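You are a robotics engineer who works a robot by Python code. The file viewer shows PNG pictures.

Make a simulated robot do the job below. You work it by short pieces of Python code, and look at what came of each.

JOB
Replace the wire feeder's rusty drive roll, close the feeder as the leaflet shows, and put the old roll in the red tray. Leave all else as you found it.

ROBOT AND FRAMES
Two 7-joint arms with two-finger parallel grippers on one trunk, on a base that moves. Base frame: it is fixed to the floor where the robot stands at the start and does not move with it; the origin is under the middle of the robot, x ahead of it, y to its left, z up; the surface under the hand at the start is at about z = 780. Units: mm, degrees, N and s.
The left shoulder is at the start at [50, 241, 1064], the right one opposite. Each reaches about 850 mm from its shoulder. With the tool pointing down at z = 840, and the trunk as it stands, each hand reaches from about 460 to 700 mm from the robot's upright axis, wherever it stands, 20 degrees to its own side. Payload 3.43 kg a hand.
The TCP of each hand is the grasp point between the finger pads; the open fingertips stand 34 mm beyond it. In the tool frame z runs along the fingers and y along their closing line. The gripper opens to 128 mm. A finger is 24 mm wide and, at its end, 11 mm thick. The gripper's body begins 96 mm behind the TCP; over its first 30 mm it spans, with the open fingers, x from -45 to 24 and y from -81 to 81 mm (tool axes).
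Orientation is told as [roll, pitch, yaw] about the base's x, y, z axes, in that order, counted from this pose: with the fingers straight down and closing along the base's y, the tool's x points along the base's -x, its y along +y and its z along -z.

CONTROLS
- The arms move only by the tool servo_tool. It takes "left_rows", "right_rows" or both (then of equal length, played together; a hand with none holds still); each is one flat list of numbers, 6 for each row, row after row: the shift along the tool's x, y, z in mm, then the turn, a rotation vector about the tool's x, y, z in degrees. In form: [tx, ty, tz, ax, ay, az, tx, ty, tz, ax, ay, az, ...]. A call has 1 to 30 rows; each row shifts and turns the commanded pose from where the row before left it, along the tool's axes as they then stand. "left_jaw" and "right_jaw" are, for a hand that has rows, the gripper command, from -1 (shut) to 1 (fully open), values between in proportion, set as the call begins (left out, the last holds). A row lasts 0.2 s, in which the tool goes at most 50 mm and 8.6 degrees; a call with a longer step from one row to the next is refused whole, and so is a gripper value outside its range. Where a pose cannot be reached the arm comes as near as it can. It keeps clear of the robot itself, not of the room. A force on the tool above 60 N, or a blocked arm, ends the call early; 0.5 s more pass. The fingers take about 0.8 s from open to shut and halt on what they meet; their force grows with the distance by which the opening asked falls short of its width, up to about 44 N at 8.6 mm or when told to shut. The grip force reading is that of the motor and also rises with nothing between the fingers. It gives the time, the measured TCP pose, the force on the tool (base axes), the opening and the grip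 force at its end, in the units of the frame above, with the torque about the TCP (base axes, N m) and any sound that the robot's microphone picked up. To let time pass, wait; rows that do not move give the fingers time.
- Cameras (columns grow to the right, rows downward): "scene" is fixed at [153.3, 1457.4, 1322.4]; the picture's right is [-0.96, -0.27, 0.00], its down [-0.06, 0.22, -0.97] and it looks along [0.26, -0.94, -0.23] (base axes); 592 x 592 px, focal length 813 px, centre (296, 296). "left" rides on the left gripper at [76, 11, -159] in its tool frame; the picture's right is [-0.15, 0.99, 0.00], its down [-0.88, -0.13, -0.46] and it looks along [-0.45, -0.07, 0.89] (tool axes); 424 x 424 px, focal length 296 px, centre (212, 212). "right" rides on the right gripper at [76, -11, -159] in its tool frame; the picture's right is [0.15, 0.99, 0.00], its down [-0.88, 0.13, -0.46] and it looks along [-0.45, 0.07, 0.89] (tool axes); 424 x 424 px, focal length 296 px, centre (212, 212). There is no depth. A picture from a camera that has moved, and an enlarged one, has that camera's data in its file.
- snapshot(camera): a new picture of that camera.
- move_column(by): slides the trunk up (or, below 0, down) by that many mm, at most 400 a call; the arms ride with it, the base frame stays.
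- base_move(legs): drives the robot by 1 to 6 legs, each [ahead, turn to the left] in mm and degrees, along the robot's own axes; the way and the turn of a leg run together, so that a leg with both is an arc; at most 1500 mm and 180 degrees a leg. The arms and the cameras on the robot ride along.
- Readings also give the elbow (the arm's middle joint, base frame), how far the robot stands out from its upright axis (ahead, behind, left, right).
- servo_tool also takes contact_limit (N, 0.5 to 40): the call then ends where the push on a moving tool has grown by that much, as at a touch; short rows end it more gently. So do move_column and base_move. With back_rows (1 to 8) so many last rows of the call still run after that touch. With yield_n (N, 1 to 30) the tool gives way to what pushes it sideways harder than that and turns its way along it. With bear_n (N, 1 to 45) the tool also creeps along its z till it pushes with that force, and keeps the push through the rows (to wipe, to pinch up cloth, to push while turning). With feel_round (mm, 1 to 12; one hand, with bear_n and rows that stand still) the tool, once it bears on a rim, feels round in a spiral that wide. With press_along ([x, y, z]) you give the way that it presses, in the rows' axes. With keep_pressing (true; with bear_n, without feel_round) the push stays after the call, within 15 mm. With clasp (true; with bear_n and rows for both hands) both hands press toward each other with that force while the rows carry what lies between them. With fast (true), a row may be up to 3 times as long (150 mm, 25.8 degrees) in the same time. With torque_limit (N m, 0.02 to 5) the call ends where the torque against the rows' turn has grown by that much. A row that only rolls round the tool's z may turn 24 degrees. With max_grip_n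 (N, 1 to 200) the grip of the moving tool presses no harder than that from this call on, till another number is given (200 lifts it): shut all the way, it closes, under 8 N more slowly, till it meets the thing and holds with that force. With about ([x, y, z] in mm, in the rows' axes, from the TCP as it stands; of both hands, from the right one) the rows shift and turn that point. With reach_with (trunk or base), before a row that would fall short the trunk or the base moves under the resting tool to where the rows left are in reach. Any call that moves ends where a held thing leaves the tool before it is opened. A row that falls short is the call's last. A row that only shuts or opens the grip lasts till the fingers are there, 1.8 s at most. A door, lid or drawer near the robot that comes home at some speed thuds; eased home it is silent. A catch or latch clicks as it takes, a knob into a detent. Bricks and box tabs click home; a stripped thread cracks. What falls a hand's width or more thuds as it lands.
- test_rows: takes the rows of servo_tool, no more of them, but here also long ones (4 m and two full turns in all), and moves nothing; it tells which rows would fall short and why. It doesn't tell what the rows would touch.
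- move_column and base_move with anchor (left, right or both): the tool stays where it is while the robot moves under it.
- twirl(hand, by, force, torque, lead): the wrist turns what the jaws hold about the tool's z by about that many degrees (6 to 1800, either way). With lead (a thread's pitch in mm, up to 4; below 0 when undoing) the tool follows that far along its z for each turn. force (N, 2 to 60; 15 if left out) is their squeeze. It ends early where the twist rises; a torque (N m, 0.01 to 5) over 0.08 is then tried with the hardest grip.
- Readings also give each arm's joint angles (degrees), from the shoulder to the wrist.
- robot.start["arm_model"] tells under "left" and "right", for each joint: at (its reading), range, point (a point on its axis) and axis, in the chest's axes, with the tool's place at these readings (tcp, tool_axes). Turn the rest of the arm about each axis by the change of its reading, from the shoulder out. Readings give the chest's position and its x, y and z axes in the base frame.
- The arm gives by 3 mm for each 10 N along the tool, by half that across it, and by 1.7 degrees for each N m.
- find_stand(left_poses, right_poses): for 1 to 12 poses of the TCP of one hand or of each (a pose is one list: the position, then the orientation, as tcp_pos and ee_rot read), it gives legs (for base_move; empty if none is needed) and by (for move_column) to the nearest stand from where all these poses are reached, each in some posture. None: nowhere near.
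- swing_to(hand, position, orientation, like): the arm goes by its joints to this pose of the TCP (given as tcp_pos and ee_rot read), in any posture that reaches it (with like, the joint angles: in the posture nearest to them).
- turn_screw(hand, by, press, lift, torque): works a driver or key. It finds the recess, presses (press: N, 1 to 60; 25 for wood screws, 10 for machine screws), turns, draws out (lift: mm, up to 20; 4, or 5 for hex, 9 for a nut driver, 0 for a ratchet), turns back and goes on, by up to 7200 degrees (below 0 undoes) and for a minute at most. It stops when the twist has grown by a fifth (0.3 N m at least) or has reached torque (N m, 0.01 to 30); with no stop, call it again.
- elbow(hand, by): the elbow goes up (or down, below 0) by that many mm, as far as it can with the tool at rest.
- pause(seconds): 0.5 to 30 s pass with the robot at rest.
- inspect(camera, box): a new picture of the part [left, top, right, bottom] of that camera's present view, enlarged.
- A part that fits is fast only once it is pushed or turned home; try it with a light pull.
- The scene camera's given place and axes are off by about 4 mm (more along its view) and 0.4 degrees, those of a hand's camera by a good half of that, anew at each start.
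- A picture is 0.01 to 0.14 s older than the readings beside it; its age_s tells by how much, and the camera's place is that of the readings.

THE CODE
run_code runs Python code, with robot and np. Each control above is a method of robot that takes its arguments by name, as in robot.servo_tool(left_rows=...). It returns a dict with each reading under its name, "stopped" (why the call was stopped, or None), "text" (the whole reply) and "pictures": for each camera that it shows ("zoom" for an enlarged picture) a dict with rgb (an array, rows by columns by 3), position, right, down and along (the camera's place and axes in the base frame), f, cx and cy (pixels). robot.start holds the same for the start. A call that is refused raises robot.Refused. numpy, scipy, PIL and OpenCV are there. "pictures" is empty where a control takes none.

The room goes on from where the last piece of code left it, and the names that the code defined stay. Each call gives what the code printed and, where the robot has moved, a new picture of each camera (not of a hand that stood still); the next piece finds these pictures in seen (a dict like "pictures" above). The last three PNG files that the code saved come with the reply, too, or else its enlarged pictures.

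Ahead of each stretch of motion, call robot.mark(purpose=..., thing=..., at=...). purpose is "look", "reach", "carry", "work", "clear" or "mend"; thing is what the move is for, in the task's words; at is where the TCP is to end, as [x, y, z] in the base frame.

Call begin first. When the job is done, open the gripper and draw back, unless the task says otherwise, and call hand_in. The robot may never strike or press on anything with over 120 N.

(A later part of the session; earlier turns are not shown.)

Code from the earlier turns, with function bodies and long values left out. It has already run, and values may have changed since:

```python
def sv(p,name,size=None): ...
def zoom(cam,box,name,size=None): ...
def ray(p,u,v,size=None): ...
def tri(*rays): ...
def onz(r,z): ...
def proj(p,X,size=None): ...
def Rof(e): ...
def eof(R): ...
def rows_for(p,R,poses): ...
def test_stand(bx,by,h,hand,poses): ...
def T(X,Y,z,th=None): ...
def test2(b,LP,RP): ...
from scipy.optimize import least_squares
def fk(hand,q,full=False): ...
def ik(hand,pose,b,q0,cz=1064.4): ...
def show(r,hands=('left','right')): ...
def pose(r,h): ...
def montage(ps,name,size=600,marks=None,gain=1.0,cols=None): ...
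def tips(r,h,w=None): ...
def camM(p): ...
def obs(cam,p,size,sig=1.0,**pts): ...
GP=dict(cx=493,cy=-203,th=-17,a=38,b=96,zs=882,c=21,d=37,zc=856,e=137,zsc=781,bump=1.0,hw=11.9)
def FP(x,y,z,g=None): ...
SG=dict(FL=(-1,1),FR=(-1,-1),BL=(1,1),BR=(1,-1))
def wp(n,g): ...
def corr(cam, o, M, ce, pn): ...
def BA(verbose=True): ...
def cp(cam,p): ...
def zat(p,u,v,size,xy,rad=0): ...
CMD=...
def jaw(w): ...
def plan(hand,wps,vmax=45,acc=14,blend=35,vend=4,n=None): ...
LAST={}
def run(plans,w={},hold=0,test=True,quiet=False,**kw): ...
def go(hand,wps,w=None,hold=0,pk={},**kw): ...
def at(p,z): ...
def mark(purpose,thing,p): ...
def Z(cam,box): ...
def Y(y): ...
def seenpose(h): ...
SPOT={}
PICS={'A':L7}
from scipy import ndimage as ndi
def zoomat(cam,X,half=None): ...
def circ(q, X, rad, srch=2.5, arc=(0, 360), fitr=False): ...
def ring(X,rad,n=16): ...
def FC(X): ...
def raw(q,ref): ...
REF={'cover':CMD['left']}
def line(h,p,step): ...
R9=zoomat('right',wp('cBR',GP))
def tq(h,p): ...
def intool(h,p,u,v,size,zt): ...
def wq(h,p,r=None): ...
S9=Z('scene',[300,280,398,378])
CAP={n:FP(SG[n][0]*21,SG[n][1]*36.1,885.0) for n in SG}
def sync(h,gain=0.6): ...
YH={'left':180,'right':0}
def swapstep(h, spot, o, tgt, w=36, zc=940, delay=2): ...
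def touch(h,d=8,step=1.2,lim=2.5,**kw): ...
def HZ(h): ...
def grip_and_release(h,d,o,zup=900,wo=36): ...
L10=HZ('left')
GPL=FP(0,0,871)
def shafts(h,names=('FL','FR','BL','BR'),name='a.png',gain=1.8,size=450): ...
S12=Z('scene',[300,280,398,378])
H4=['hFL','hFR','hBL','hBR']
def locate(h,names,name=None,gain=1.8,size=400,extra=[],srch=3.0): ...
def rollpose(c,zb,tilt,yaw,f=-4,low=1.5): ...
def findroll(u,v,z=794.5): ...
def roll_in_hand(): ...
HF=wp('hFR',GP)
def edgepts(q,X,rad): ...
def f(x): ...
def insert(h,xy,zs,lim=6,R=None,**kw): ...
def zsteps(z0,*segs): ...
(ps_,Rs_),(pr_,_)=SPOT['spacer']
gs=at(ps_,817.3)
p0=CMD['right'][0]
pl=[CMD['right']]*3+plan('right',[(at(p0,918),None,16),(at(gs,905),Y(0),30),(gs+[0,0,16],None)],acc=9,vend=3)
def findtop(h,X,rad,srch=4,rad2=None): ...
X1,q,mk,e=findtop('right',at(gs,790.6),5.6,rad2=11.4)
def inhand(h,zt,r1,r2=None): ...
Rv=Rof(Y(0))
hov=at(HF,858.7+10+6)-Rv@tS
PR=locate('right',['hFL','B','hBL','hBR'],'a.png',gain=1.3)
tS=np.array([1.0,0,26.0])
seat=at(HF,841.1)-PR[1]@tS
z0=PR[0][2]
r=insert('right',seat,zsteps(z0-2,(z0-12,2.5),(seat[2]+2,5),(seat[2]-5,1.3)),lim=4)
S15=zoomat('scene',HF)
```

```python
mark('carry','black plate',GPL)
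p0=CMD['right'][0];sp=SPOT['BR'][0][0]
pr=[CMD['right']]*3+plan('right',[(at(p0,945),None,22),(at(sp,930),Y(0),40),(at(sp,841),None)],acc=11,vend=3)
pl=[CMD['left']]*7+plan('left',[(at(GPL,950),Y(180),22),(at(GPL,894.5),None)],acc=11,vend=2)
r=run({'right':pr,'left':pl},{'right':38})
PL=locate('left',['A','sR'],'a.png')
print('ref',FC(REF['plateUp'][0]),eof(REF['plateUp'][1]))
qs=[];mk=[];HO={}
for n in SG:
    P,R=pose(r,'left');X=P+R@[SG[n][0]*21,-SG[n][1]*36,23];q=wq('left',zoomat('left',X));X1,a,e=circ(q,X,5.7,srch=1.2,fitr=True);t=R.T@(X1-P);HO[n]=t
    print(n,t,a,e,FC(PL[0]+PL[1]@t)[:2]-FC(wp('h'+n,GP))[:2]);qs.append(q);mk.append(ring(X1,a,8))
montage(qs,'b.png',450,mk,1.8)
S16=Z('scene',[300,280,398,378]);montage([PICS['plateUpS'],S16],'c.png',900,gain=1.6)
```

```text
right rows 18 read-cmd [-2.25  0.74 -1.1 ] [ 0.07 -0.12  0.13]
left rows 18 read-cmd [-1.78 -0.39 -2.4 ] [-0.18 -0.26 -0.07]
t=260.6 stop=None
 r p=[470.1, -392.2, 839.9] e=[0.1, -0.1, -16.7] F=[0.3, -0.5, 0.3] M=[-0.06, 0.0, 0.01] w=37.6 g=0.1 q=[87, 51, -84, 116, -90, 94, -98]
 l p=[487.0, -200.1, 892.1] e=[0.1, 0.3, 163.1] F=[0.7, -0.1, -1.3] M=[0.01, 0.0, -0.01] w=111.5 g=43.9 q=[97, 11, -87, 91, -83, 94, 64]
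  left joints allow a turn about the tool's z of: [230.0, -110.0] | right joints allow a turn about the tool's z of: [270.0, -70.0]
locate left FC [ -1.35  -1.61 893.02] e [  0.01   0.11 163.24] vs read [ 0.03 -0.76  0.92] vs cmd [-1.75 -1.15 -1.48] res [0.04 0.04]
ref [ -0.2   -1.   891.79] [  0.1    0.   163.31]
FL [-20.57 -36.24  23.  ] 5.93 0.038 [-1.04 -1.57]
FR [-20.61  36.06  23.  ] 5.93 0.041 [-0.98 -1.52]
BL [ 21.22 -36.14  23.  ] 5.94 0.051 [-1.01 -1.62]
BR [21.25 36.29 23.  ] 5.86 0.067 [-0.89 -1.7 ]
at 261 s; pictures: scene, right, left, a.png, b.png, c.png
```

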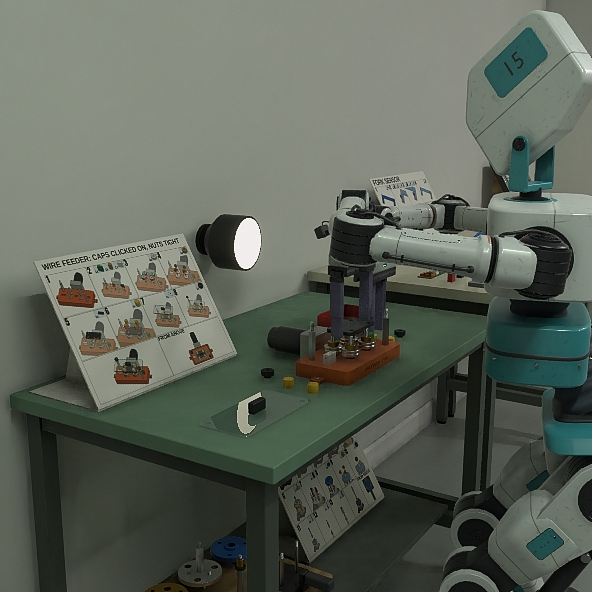

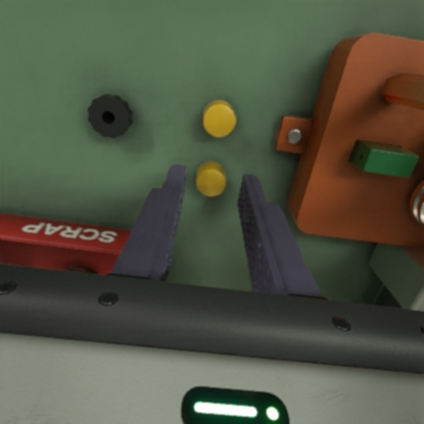

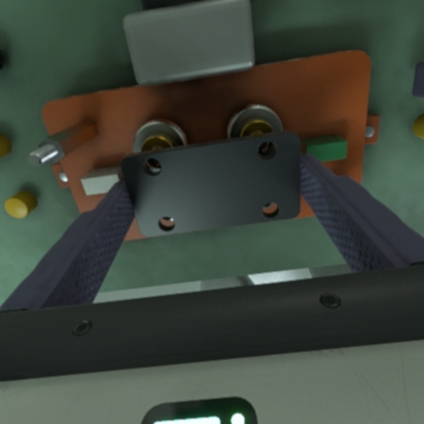

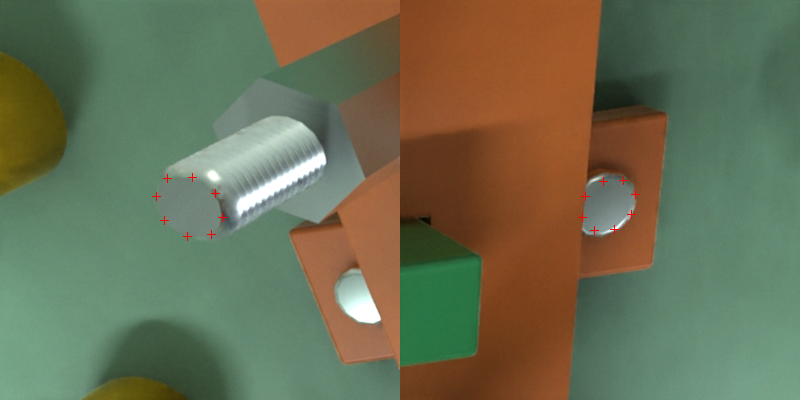

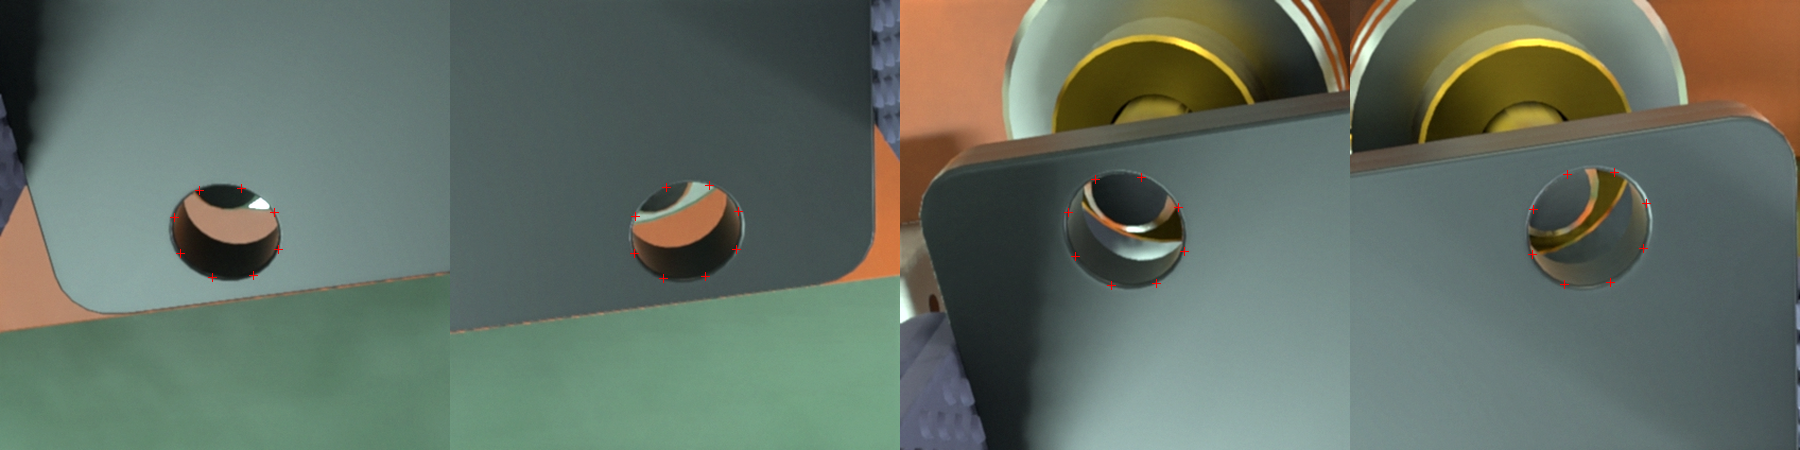

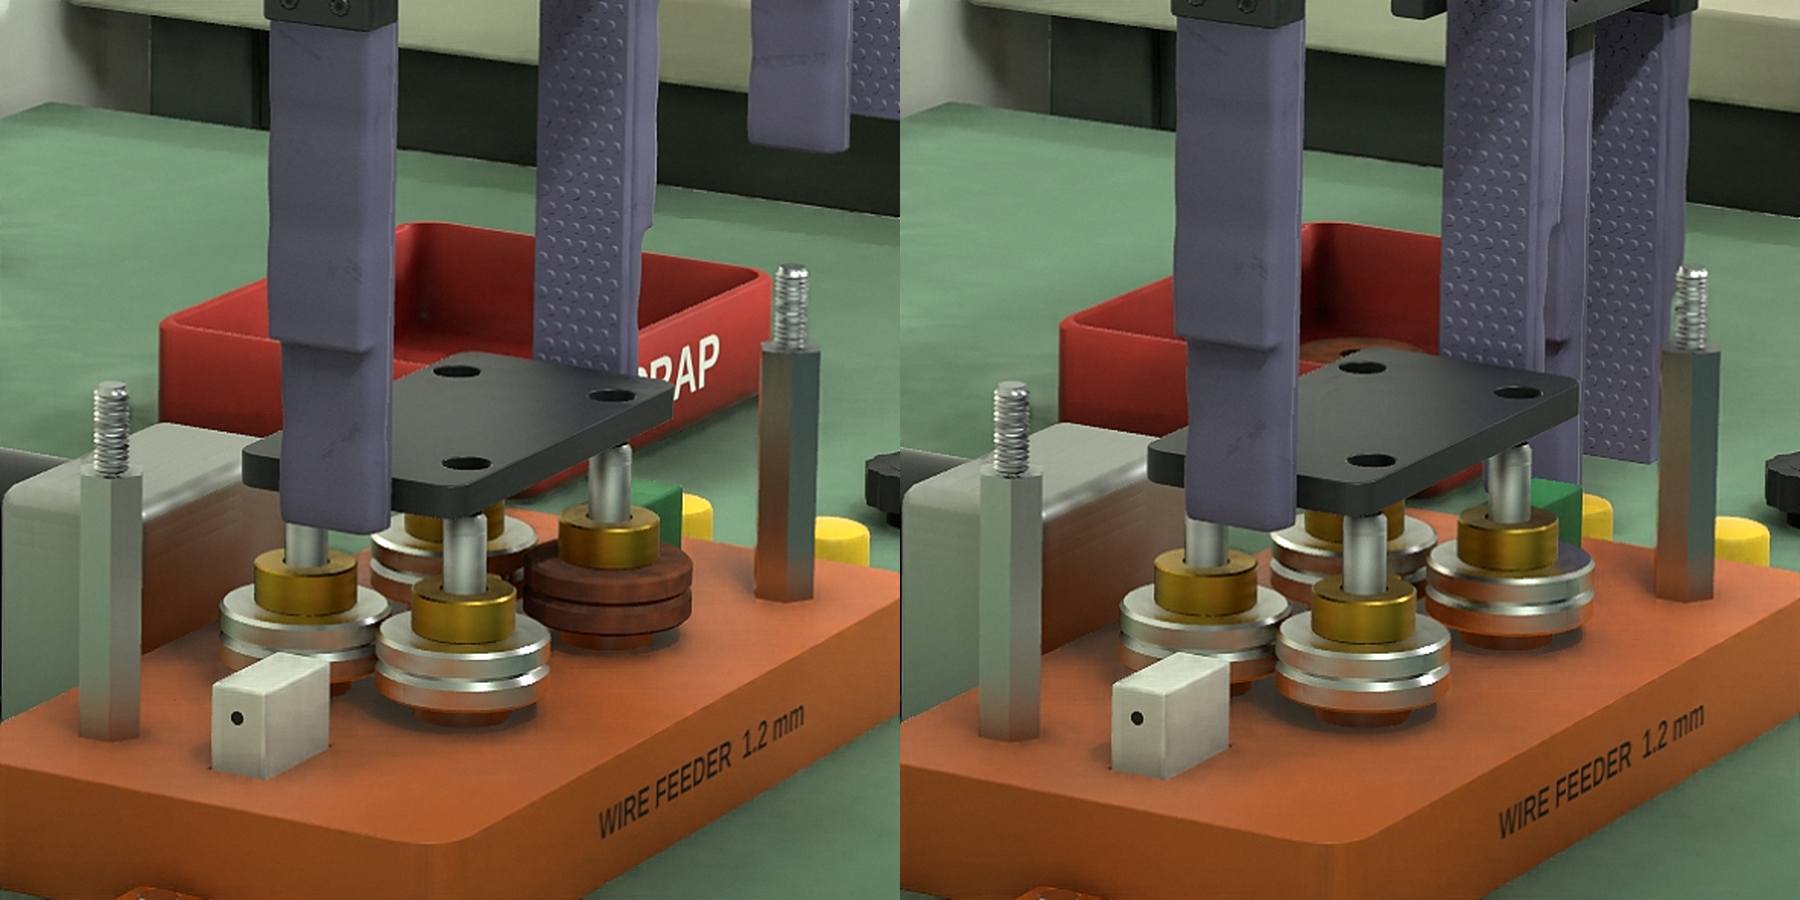

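```python
CMD['left']=PL;seat=FP(-0.37,-0.05,871.2);z0=PL[0][2]
r=insert('left',seat,zsteps(z0-1,(z0-8,2),(seat[2]+2,4),(seat[2]-5,1.3)),lim=5)
PL=locate('left',H4,'a.png')
S16=Z('scene',[300,280,398,378]);montage([S12,S16],'c.png',700,gain=1.6)
def findcap(h,X,srch=4):
    # silhouette fit of a standing yellow cap whose top is at X
    q=wq(h,zoomat(h,X));a=np.array(q['rgb']).astype(float)
    a=ndi.gaussian_filter(a,(1,1,0));m=(a[...,2]<0.5*a[...,1])&(a[...,0]>0.92*a[...,1])&(a[...,1]>0.62*a[...,0])
    lab,n=ndi.label(m);u,v=proj(q,X);k=lab[int(v),int(u)];assert k>0,'no cap here'
    m=ndi.binary_fill_holes(lab==k);ed=m&~ndi.binary_erosion(m);vv,uu=np.nonzero(ed)
    Pp=np.array([onz(ray(q,a_+.5,b_+.5),X[2]) for a_,b_ in zip(uu,vv)])
    far=(X-q['position'])[:2];far/=np.linalg.norm(far);lat=np.array([-far[1],far[0]])
    s=(Pp[:,:2]-X[:2])@far;t=(Pp[:,:2]-X[:2])@lat
    sel=s>s.max()-7.5
    c=least_squares(lambda x:np.hypot(s[sel]-x[0],t[sel]-x[1])-10.5,[s.max()-10.5,0],loss='cauchy',f_scale=.15)
    X1=np.r_[X[:2]+far*c.x[0]+lat*c.x[1],X[2]];print('cap',X1,'off',X1-X,'res',np.median(abs(c.fun)).round(3),'tool',q['R'].T@(X1-q['P']))
    return X1,q
X1,q=findcap('right',at(SPOT['BR'][0][0],798.6));montage([q],'b.png',600,[ring(X1,10.5,12)])
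```

```text
insert left stopped in row 7 (left h of 14 [489.0, -198.4, 887.8] F [0.2, 0.5, -1.3] M [-0.01, -0.01, 0.02] w 111.5 []
locate left FC [ -0.11  -0.03 886.9 ] e [  0.01   0.2  163.27] vs read [-0.33 -1.31 -0.9 ] vs cmd [ 0.26 -0.06 -1.6 ] res [0.19 0.14 0.27 0.2 ]
cap [ 470.64 -393.26  798.6 ] off [-1.71 -0.31  0.  ] res 0.055 tool [-0.75 -0.93 41.4 ]
at 262 s; pictures: scene, left, a.png, c.png, b.png
```

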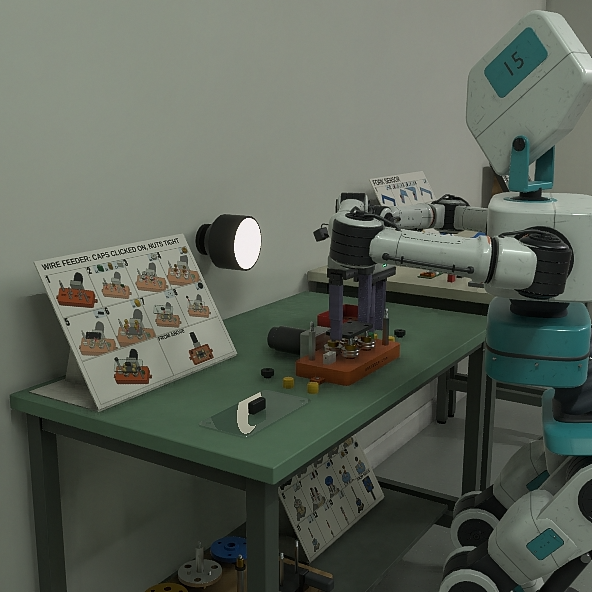

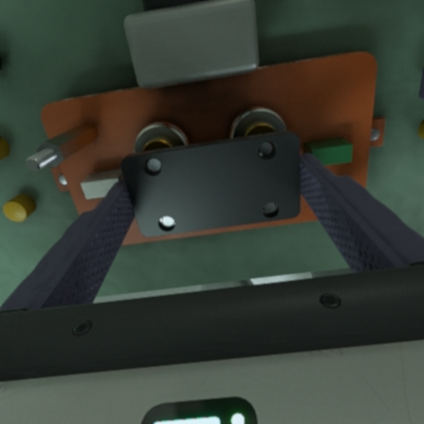

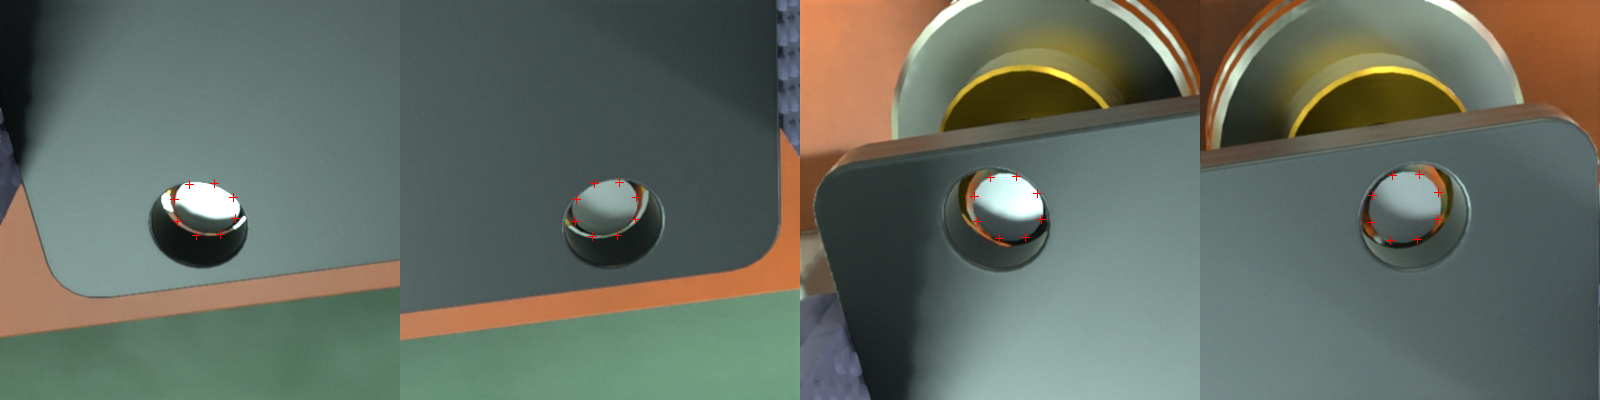

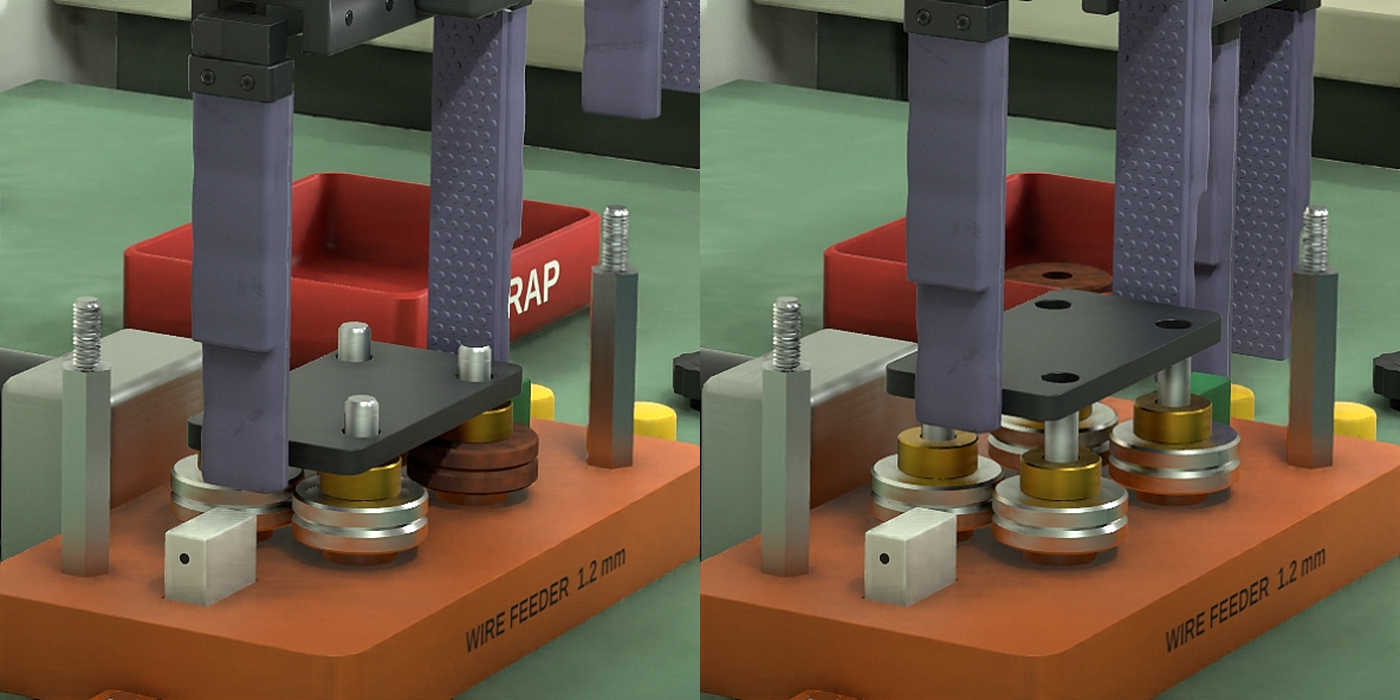

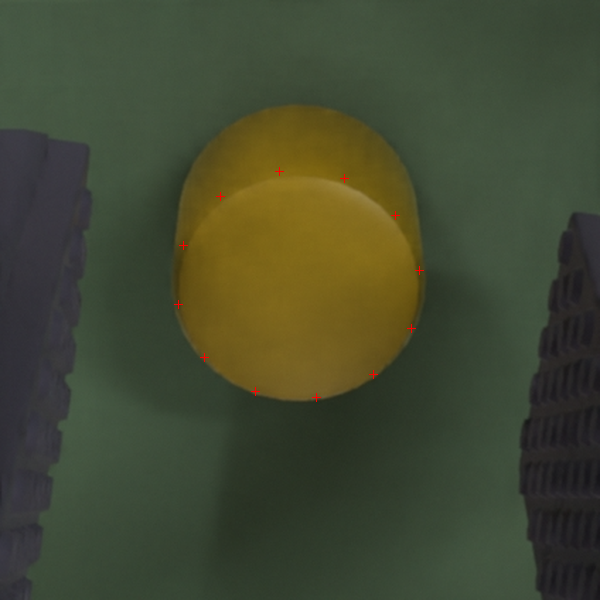

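```python
PL2=locate('left',['A','sR','hBL','hBR'])
qs=[];mk=[]
P,R=PL2
for n in SG:
    q=tq('left',zoomat('left',wp('h'+n,GP)));t=R.T@(wp('h'+n,GP)-P)
    a=q['rgb'][132:292,132:292];q=dict(q);q.update(rgb=a,cx=q['cx']-132,cy=q['cy']-132)
    qs.append(q);mk.append(ring(t,4.0,12)+ring(HO[n]+[0,0,7],5.5,24));print(n,t-HO[n])
montage(qs,'a.png',640,mk,2.0,cols=2)
S16=Z('scene',[315,300,380,365]);montage([S16],'b.png',1184,gain=1.8)
```

```text
locate left FC [ -0.12  -0.02 887.32] e [ -0.03   0.17 163.27] vs read [-0.33 -1.29 -0.48] vs cmd [ 0.25 -0.04 -1.18] res [0.06 0.05 0.11 0.11]
FL [-0.22  0.03  5.54]
FR [-0.31  0.08  5.5 ]
BL [-0.24  0.    5.66]
BR [-0.4  -0.08  5.62]
at 262 s; pictures: a.png, b.png
```

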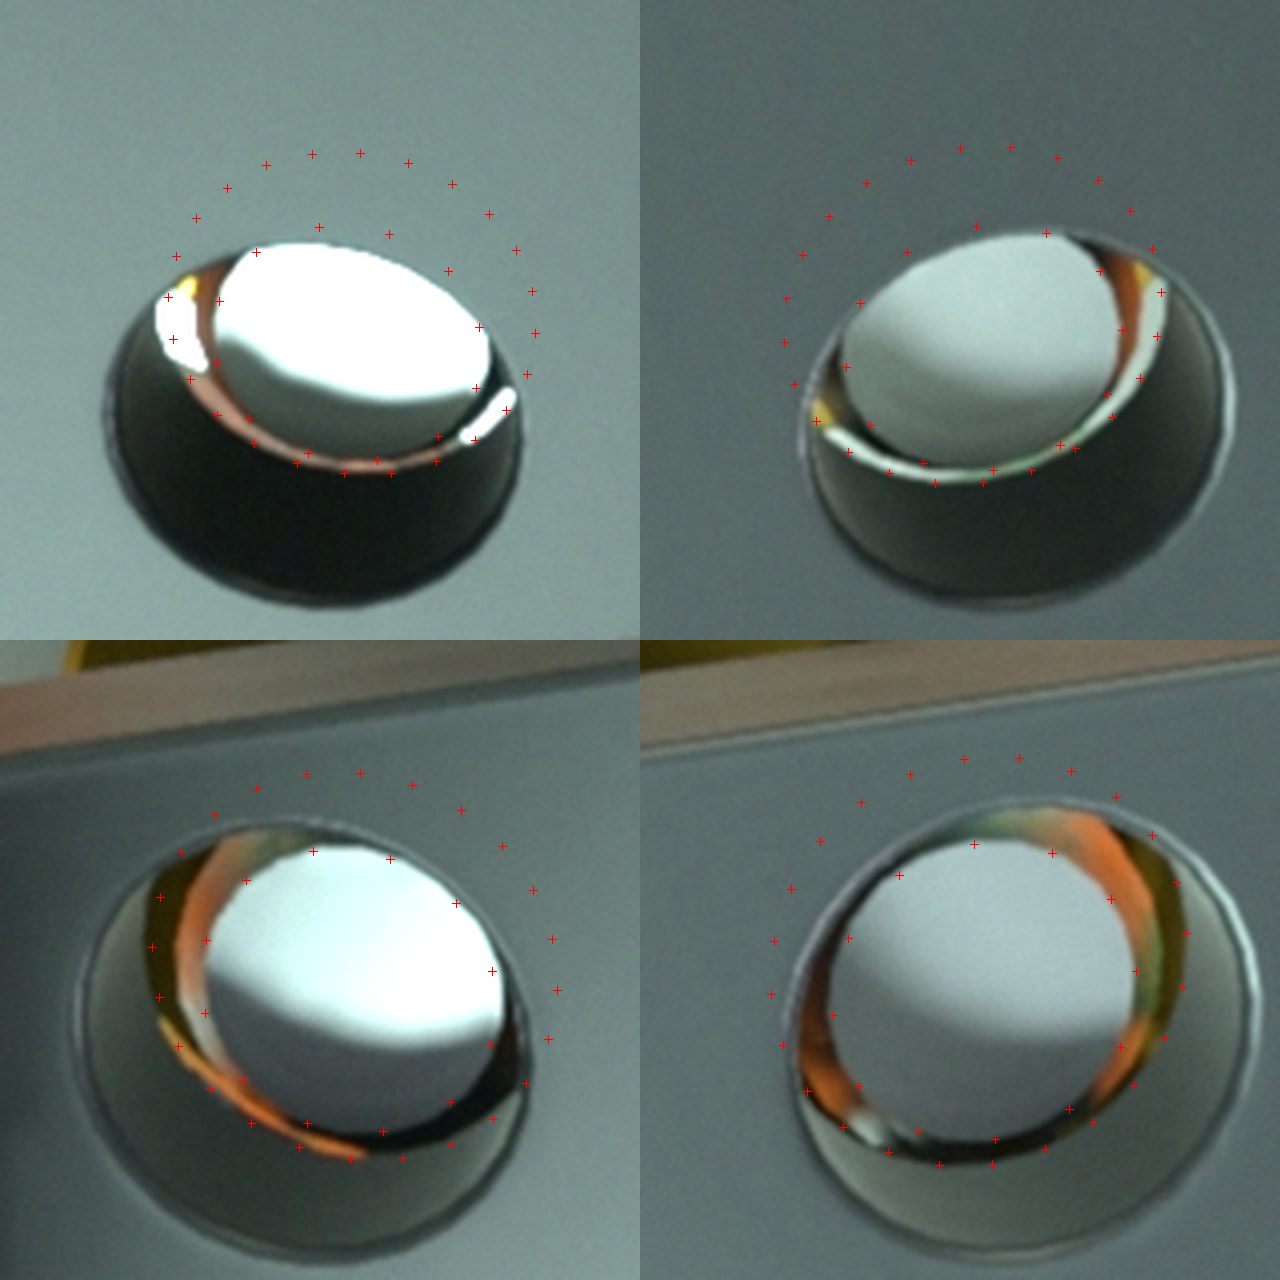

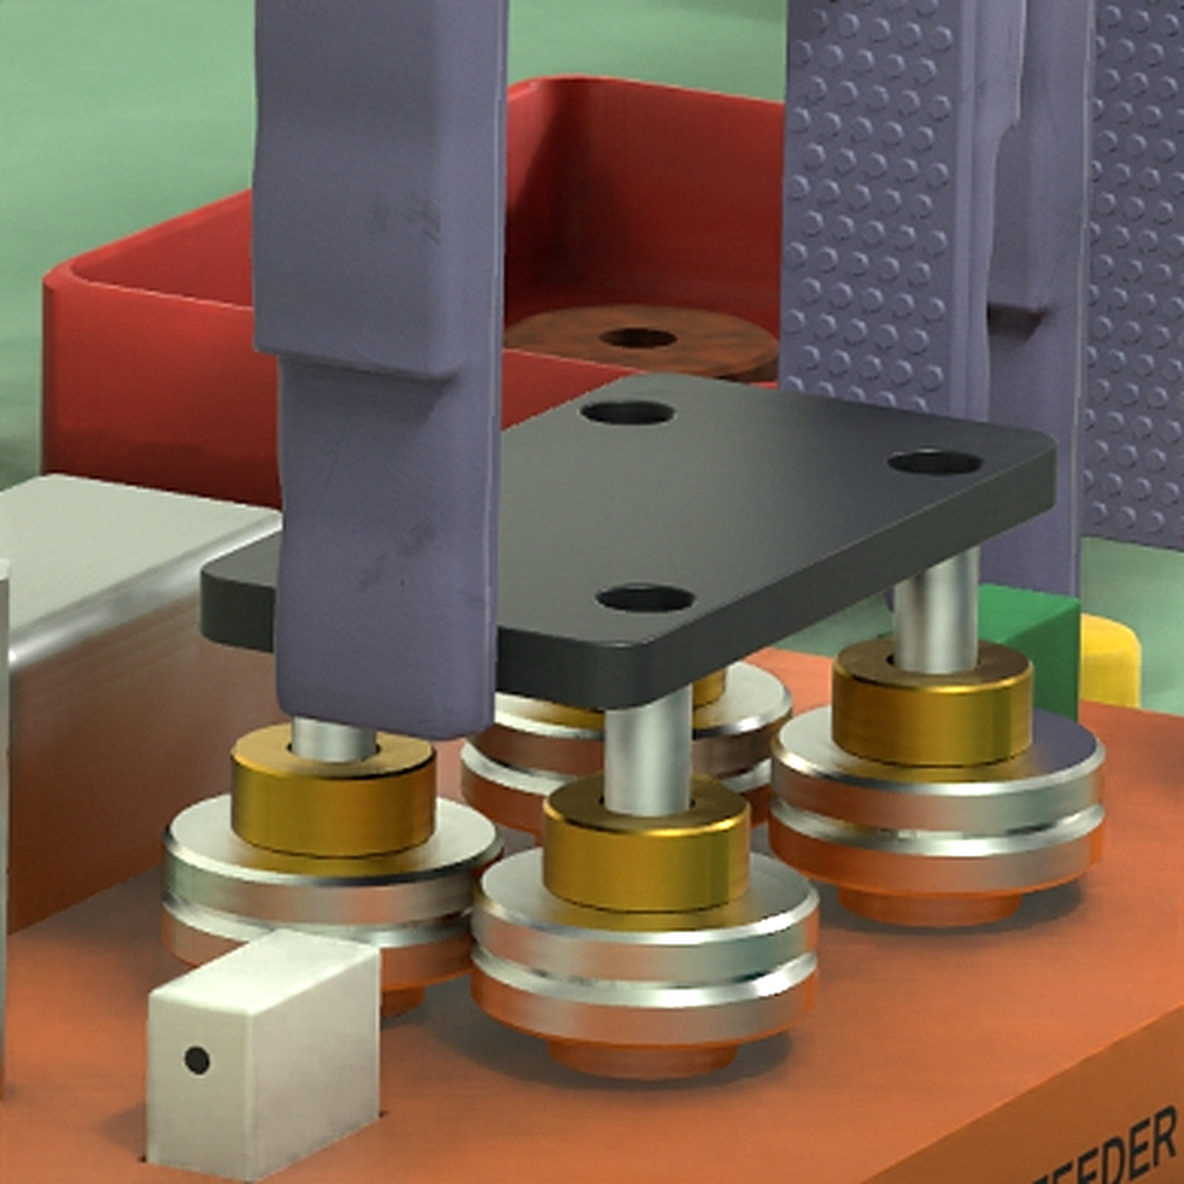

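```python
CMD['left']=PL2;seat=FP(-0.42,-0.02,871.2);z0=PL2[0][2]
r=insert('left',seat,zsteps(z0-1,(z0-4,1.5),(seat[2]+2,3),(seat[2]-5,1.3)),lim=8)
PL=locate('left',H4,'a.png')
S16=Z('scene',[300,280,398,378]);montage([S12,S16],'c.png',700,gain=1.6)
```

```text
insert left stopped in row 13 (left  of 13 [488.4, -198.8, 869.6] F [0.6, -0.2, 0.5] M [-0.01, 0.03, 0.0] w 111.5 []
locate left FC [  0.1    0.27 871.27] e [  0.03   0.13 163.25] vs read [ 0.55 -0.68  1.67] vs cmd [0.58 0.13 0.97] res [0.01 0.07 0.05 0.02]
at 266 s; pictures: scene, left, a.png, c.png
```

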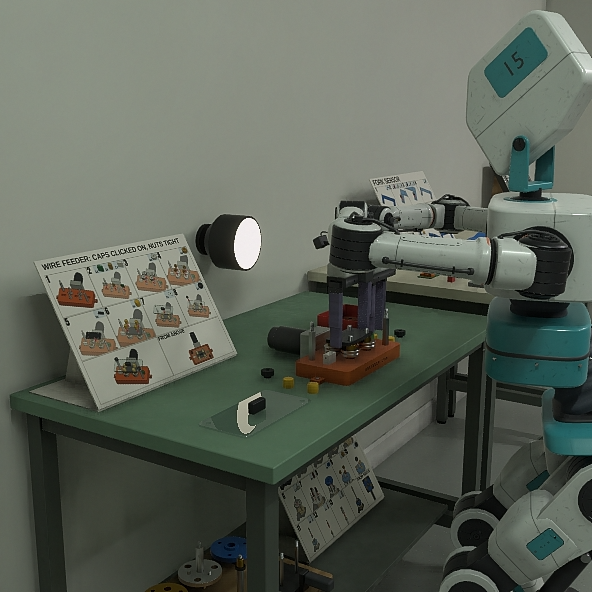

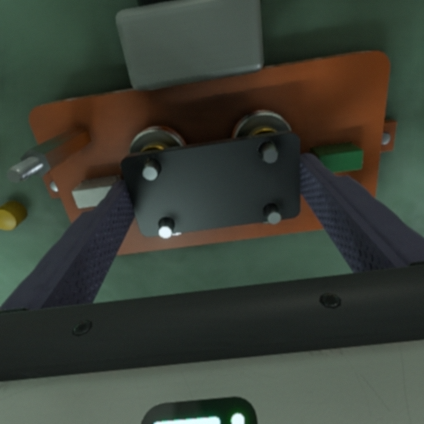

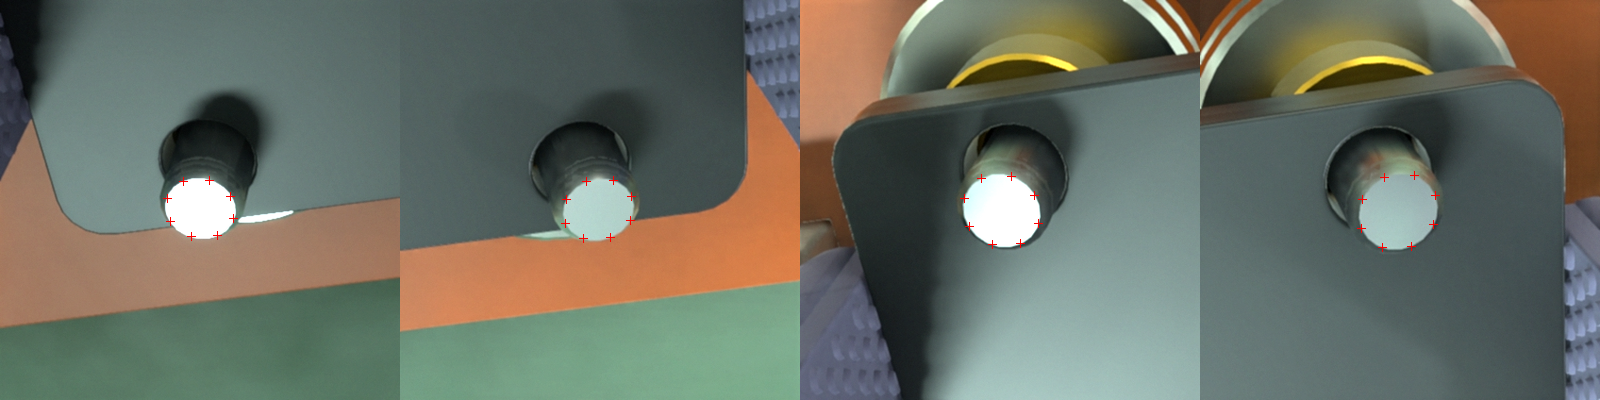

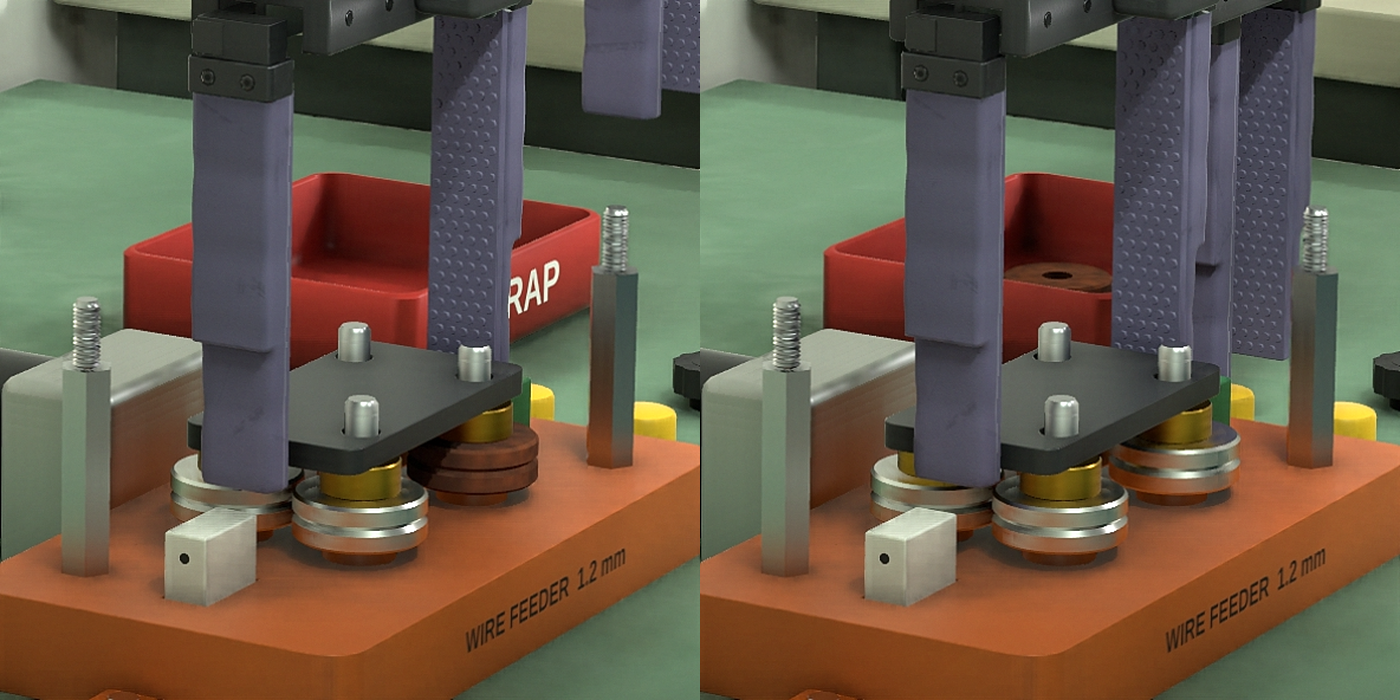

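```python
def capfit(q,X):
    a=ndi.gaussian_filter(np.array(q['rgb']).astype(float),(1,1,0));X=np.array(X,float)
    far=(X-q['position'])[:2];far/=np.linalg.norm(far);a0=np.degrees(np.arctan2(far[1],far[0]))
    X1,rad,e=circ(q,X,10.7,srch=3.0,arc=(a0-64,a0+65));return X1,e
for h,p,n in (('right',R9,'cBR'),('left',L10,'cFL')):
    c=cp(h,p);t=c['R'].T@(wp(n,GP)-c['P']);X1_,e=capfit(tq(h,p),t);print(h,t,X1_-t,e)
    REF['bias'+h]=X1_-t
Xc,q=findcap('right',at(SPOT['BR'][0][0],798.6))
CMD['left']=PL;CMD['right']=(pose(r,'right')[0],CMD['right'][1])
mark('reach','back right cap',at(Xc,817.6))
pl=[CMD['left']]*3+plan('left',[(at(PL[0],945),None)],acc=11,vend=10)
r=run({'left':pl,'right':plan('right',[(at(Xc,817.6),None)],acc=6,vend=2)},{'left':128},quiet=True)
Xc,q=findcap('right',at(Xc,798.6));assert np.hypot(*(Xc-q['P'])[:2])<3
sp=SPOT['FL'][0][0]
r=run({'left':plan('left',[(at(sp,940),Y(180),45),(at(sp,841),None)],acc=11,vend=3),'right':[CMD['right']]},{'left':38,'right':0})
assert 18<r['right_width']<23
def capin(h):
    p=HZ(h);t,e=capfit(tq(h,p),[0,0,19]);t=t-REF['bias'+h];print('cap in hand',t,e);return t,p
tc,p=capin('right')
def caphover(h,n,tc,o=None,opl=None,w={}):
    R=Rof(Y(YH[h]));hov=at(wp('h'+n,GP),858.7+17.8+5)-R@tc
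    return plan(h,[(at(CMD[h][0],935),None,45),(at(hov,945),R,20),(hov,R)],acc=11,vend=2)
mark('carry','back right cap',CAP['BR'])
r=run({'right':caphover('right','BR',tc)})
tc,p=capin('right');PR=locate('right',['hFL','hFR','hBL','B'],'a.png',gain=1.3)
print(FC(PR[0]+PR[1]@tc),FC(wp('hBR',GP)))
S16=Z('scene',[300,280,398,378]);montage([tq('right',p),S16],'c.png',700,[ring(tc,10.4,8),None],gain=1.4)
```

```text
right [ 0.33 -0.84 19.17] [0.18 0.04 0.  ] 0.038
left [ 1.16  0.43 20.57] [0.17 0.11 0.  ] 0.036
cap [ 470.6 -393.3  798.6] off [-1.75 -0.36  0.  ] res 0.048 tool [-0.8  -0.86 41.4 ]
cap [ 471.73 -393.16  798.6 ] off [1.12 0.14 0.  ] res 0.053 tool [ 0.39 -0.51 19.7 ]
left rows 11 read-cmd [-0.03 -0.17 -2.3 ] [ 0.04 -0.22  0.03]
right rows 11 read-cmd [1.7 0.5 0.7] [ 0.07 -0.12  0.03]
t=270.1 stop=None
 l p=[524.8, -12.0, 838.7] e=[-0.1, 0.2, 163.2] F=[0.1, -0.3, -0.9] M=[-0.03, 0.01, 0.0] w=38.1 g=0.0 q=[89, 40, -87, 102, -90, 92, 45]
 r p=[472.3, -392.8, 818.3] e=[0.1, -0.1, -16.8] F=[0.6, -0.1, -0.1] M=[0.01, -0.02, -0.02] w=21.0 g=43.7 q=[84, 51, -86, 116, -93, 91, -99]
  left joints allow a turn about the tool's z of: [210.0, -120.0] | right joints allow a turn about the tool's z of: [270.0, -70.0]
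cap in hand [ 0.57 -0.13 19.  ] 0.042
right rows 11 read-cmd [ 1.51 -0.48 -0.9 ] [ 0.07 -0.12  0.13]
t=272.5 stop=None
 r p=[500.4, -240.9, 899.6] e=[0.1, -0.1, -16.7] F=[-0.6, 0.0, 0.4] M=[0.01, -0.01, -0.01] w=21.0 g=44.0 q=[97, 22, -86, 97, -82, 96, -87]
  right joints allow a turn about the tool's z of: [260.0, -80.0]
cap in hand [ 0.54 -0.13 19.  ] 0.065
locate right FC [ 22.76 -35.94 901.11] e [  0.03  -0.04 -16.83] vs read [-0.24  0.2   1.51] vs cmd [ 1.28 -0.28  0.61] res [0.04 0.2  0.08 0.1 ]
[ 22.24 -36.06 882.11] [ 20.89 -36.18 858.73]
at 273 s; pictures: scene, right, left, a.png, c.png
```

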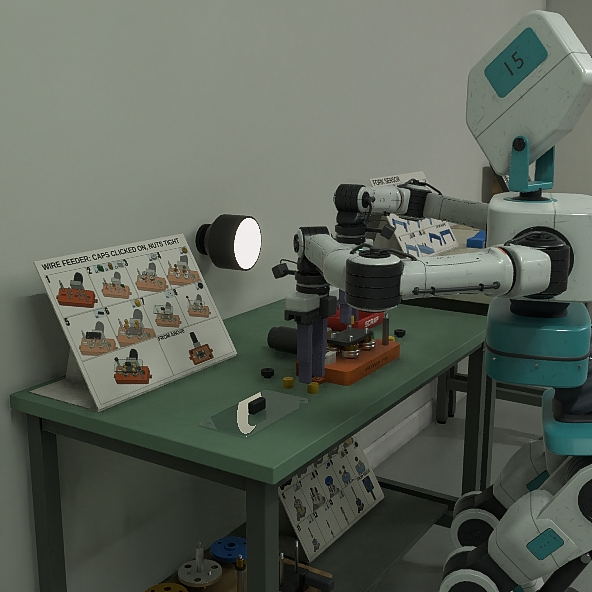

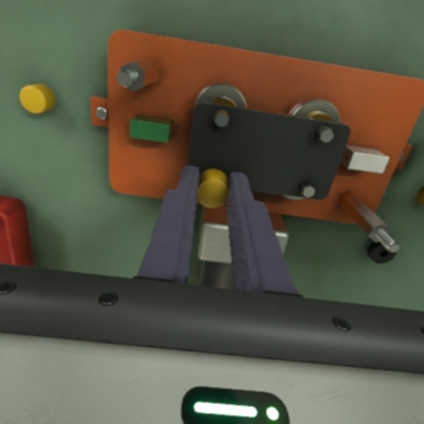

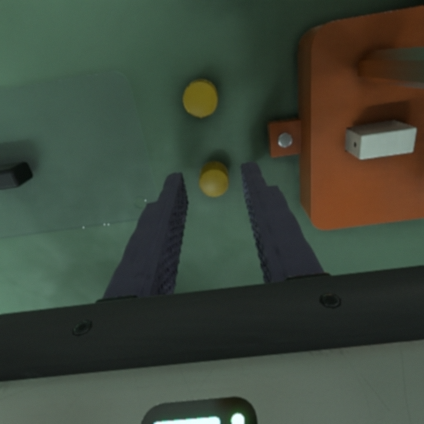

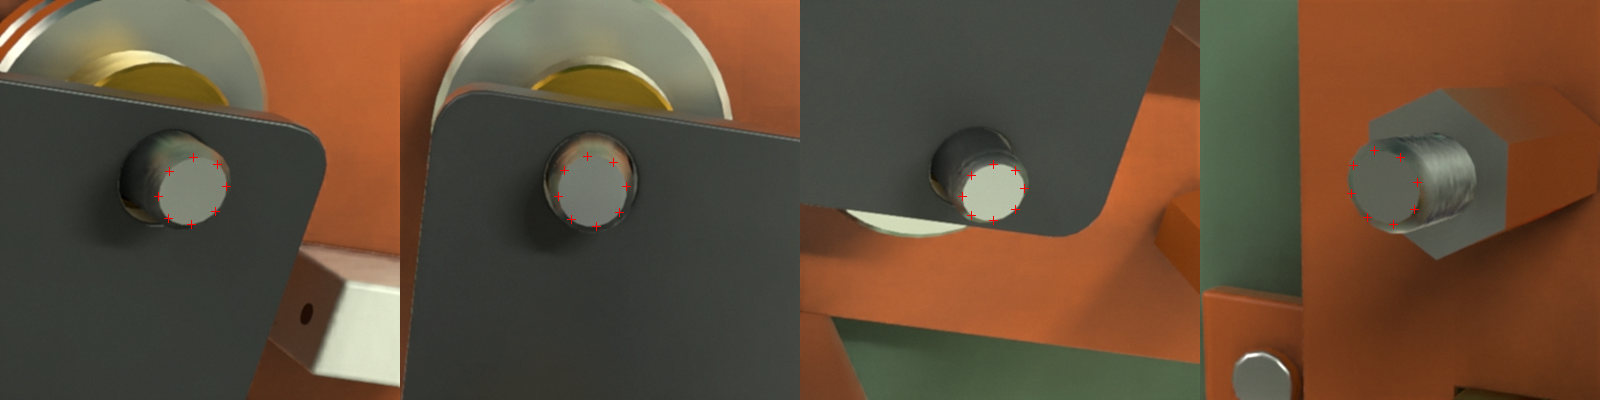

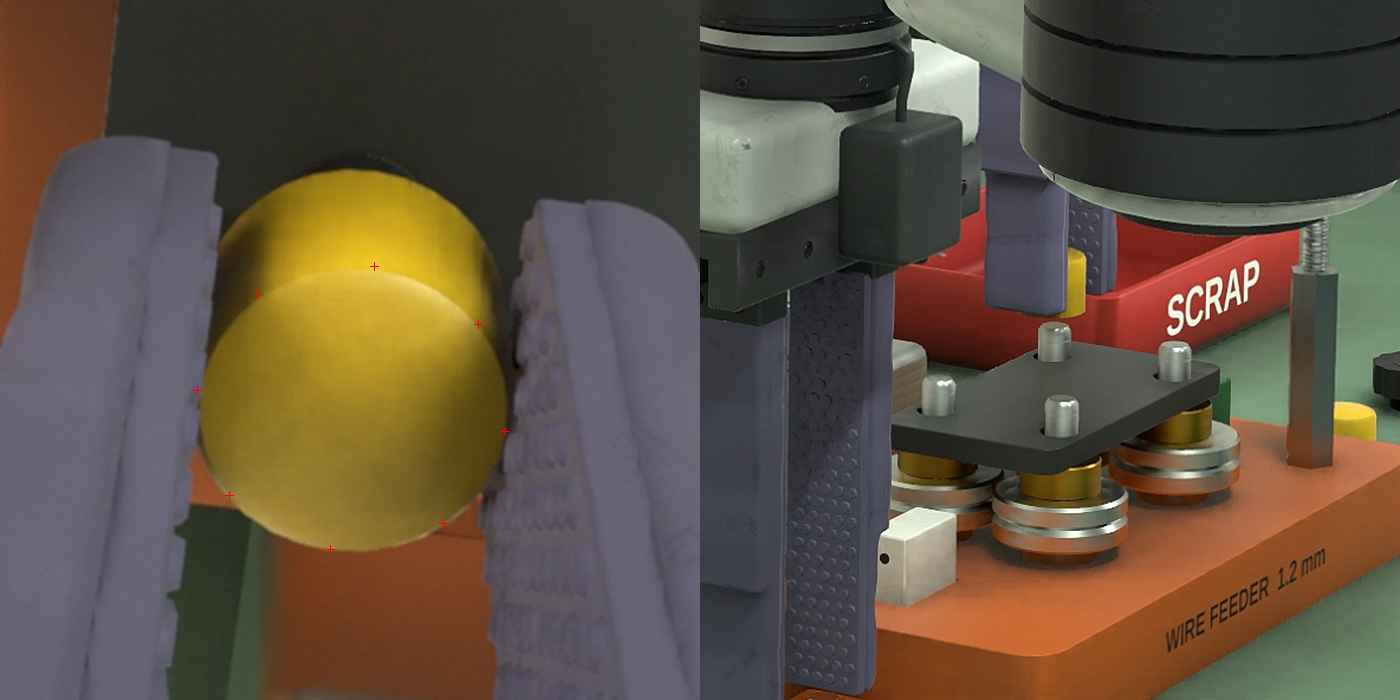

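```python
def capon(h,n,P,tc,refs):
    CMD[h]=P;seat=at(wp('h'+n,GP),866.45)-P[1]@tc;z0=P[0][2];print('seat',seat)
    r=insert(h,seat,zsteps(z0-1,(z0-8,1.6),(seat[2]-4,2)),lim=7)
    heard='click' in r['text']
    P=locate(h,refs)
    if P[0][2]>seat[2]+6: print('NOT ENTERED');return r,False
    if r['stopped']: CMD[h]=(at(seat,P[0][2]),P[1])
    if not heard:
        r=insert(h,seat,zsteps(CMD[h][0][2]-1.5,(seat[2]-8.5,1.5)),lim=24)
        heard='click' in r['text'];P=locate(h,refs)
        if r['stopped']: CMD[h]=(at(seat,P[0][2]),P[1])
    return r,heard
r,ok=capon('right','BR',PR,tc,['hFL','hFR','hBL','B']);print(ok)
tc2,p=capin('right')
S16=Z('scene',[300,280,398,378]);montage([S9,S16],'c.png',900,gain=1.5)
```

```text
seat [ 498.84 -240.43  885.45]
insert right stopped in row 12 (right of 12 [499.6, -239.9, 886.6] F [-0.3, 0.3, 1.3] M [-0.03, -0.01, 0.02] w 21.0 []
locate right FC [ 21.02 -36.15 887.66] e [  0.06  -0.08 -16.85] vs read [-1.16 -0.49  1.06] vs cmd [-0.4   0.03  0.36] res [0.04 0.2  0.08 0.11]
insert right NO STOP of 8 [497.3, -240.6, 885.1] F [-2.9, -2.4, 18.2] M [-0.09, 0.16, 0.02] w 21.0 ['heard: snap']
locate right FC [ 20.74 -36.07 886.47] e [  0.06  -0.13 -16.82] vs read [0.89 0.36 1.37] vs cmd [-0.64  0.18  9.52] res [0.05 0.2  0.07 0.1 ]
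False
cap in hand [ 0.55 -0.09 19.  ] 0.042
at 277 s; pictures: scene, right, c.png
```

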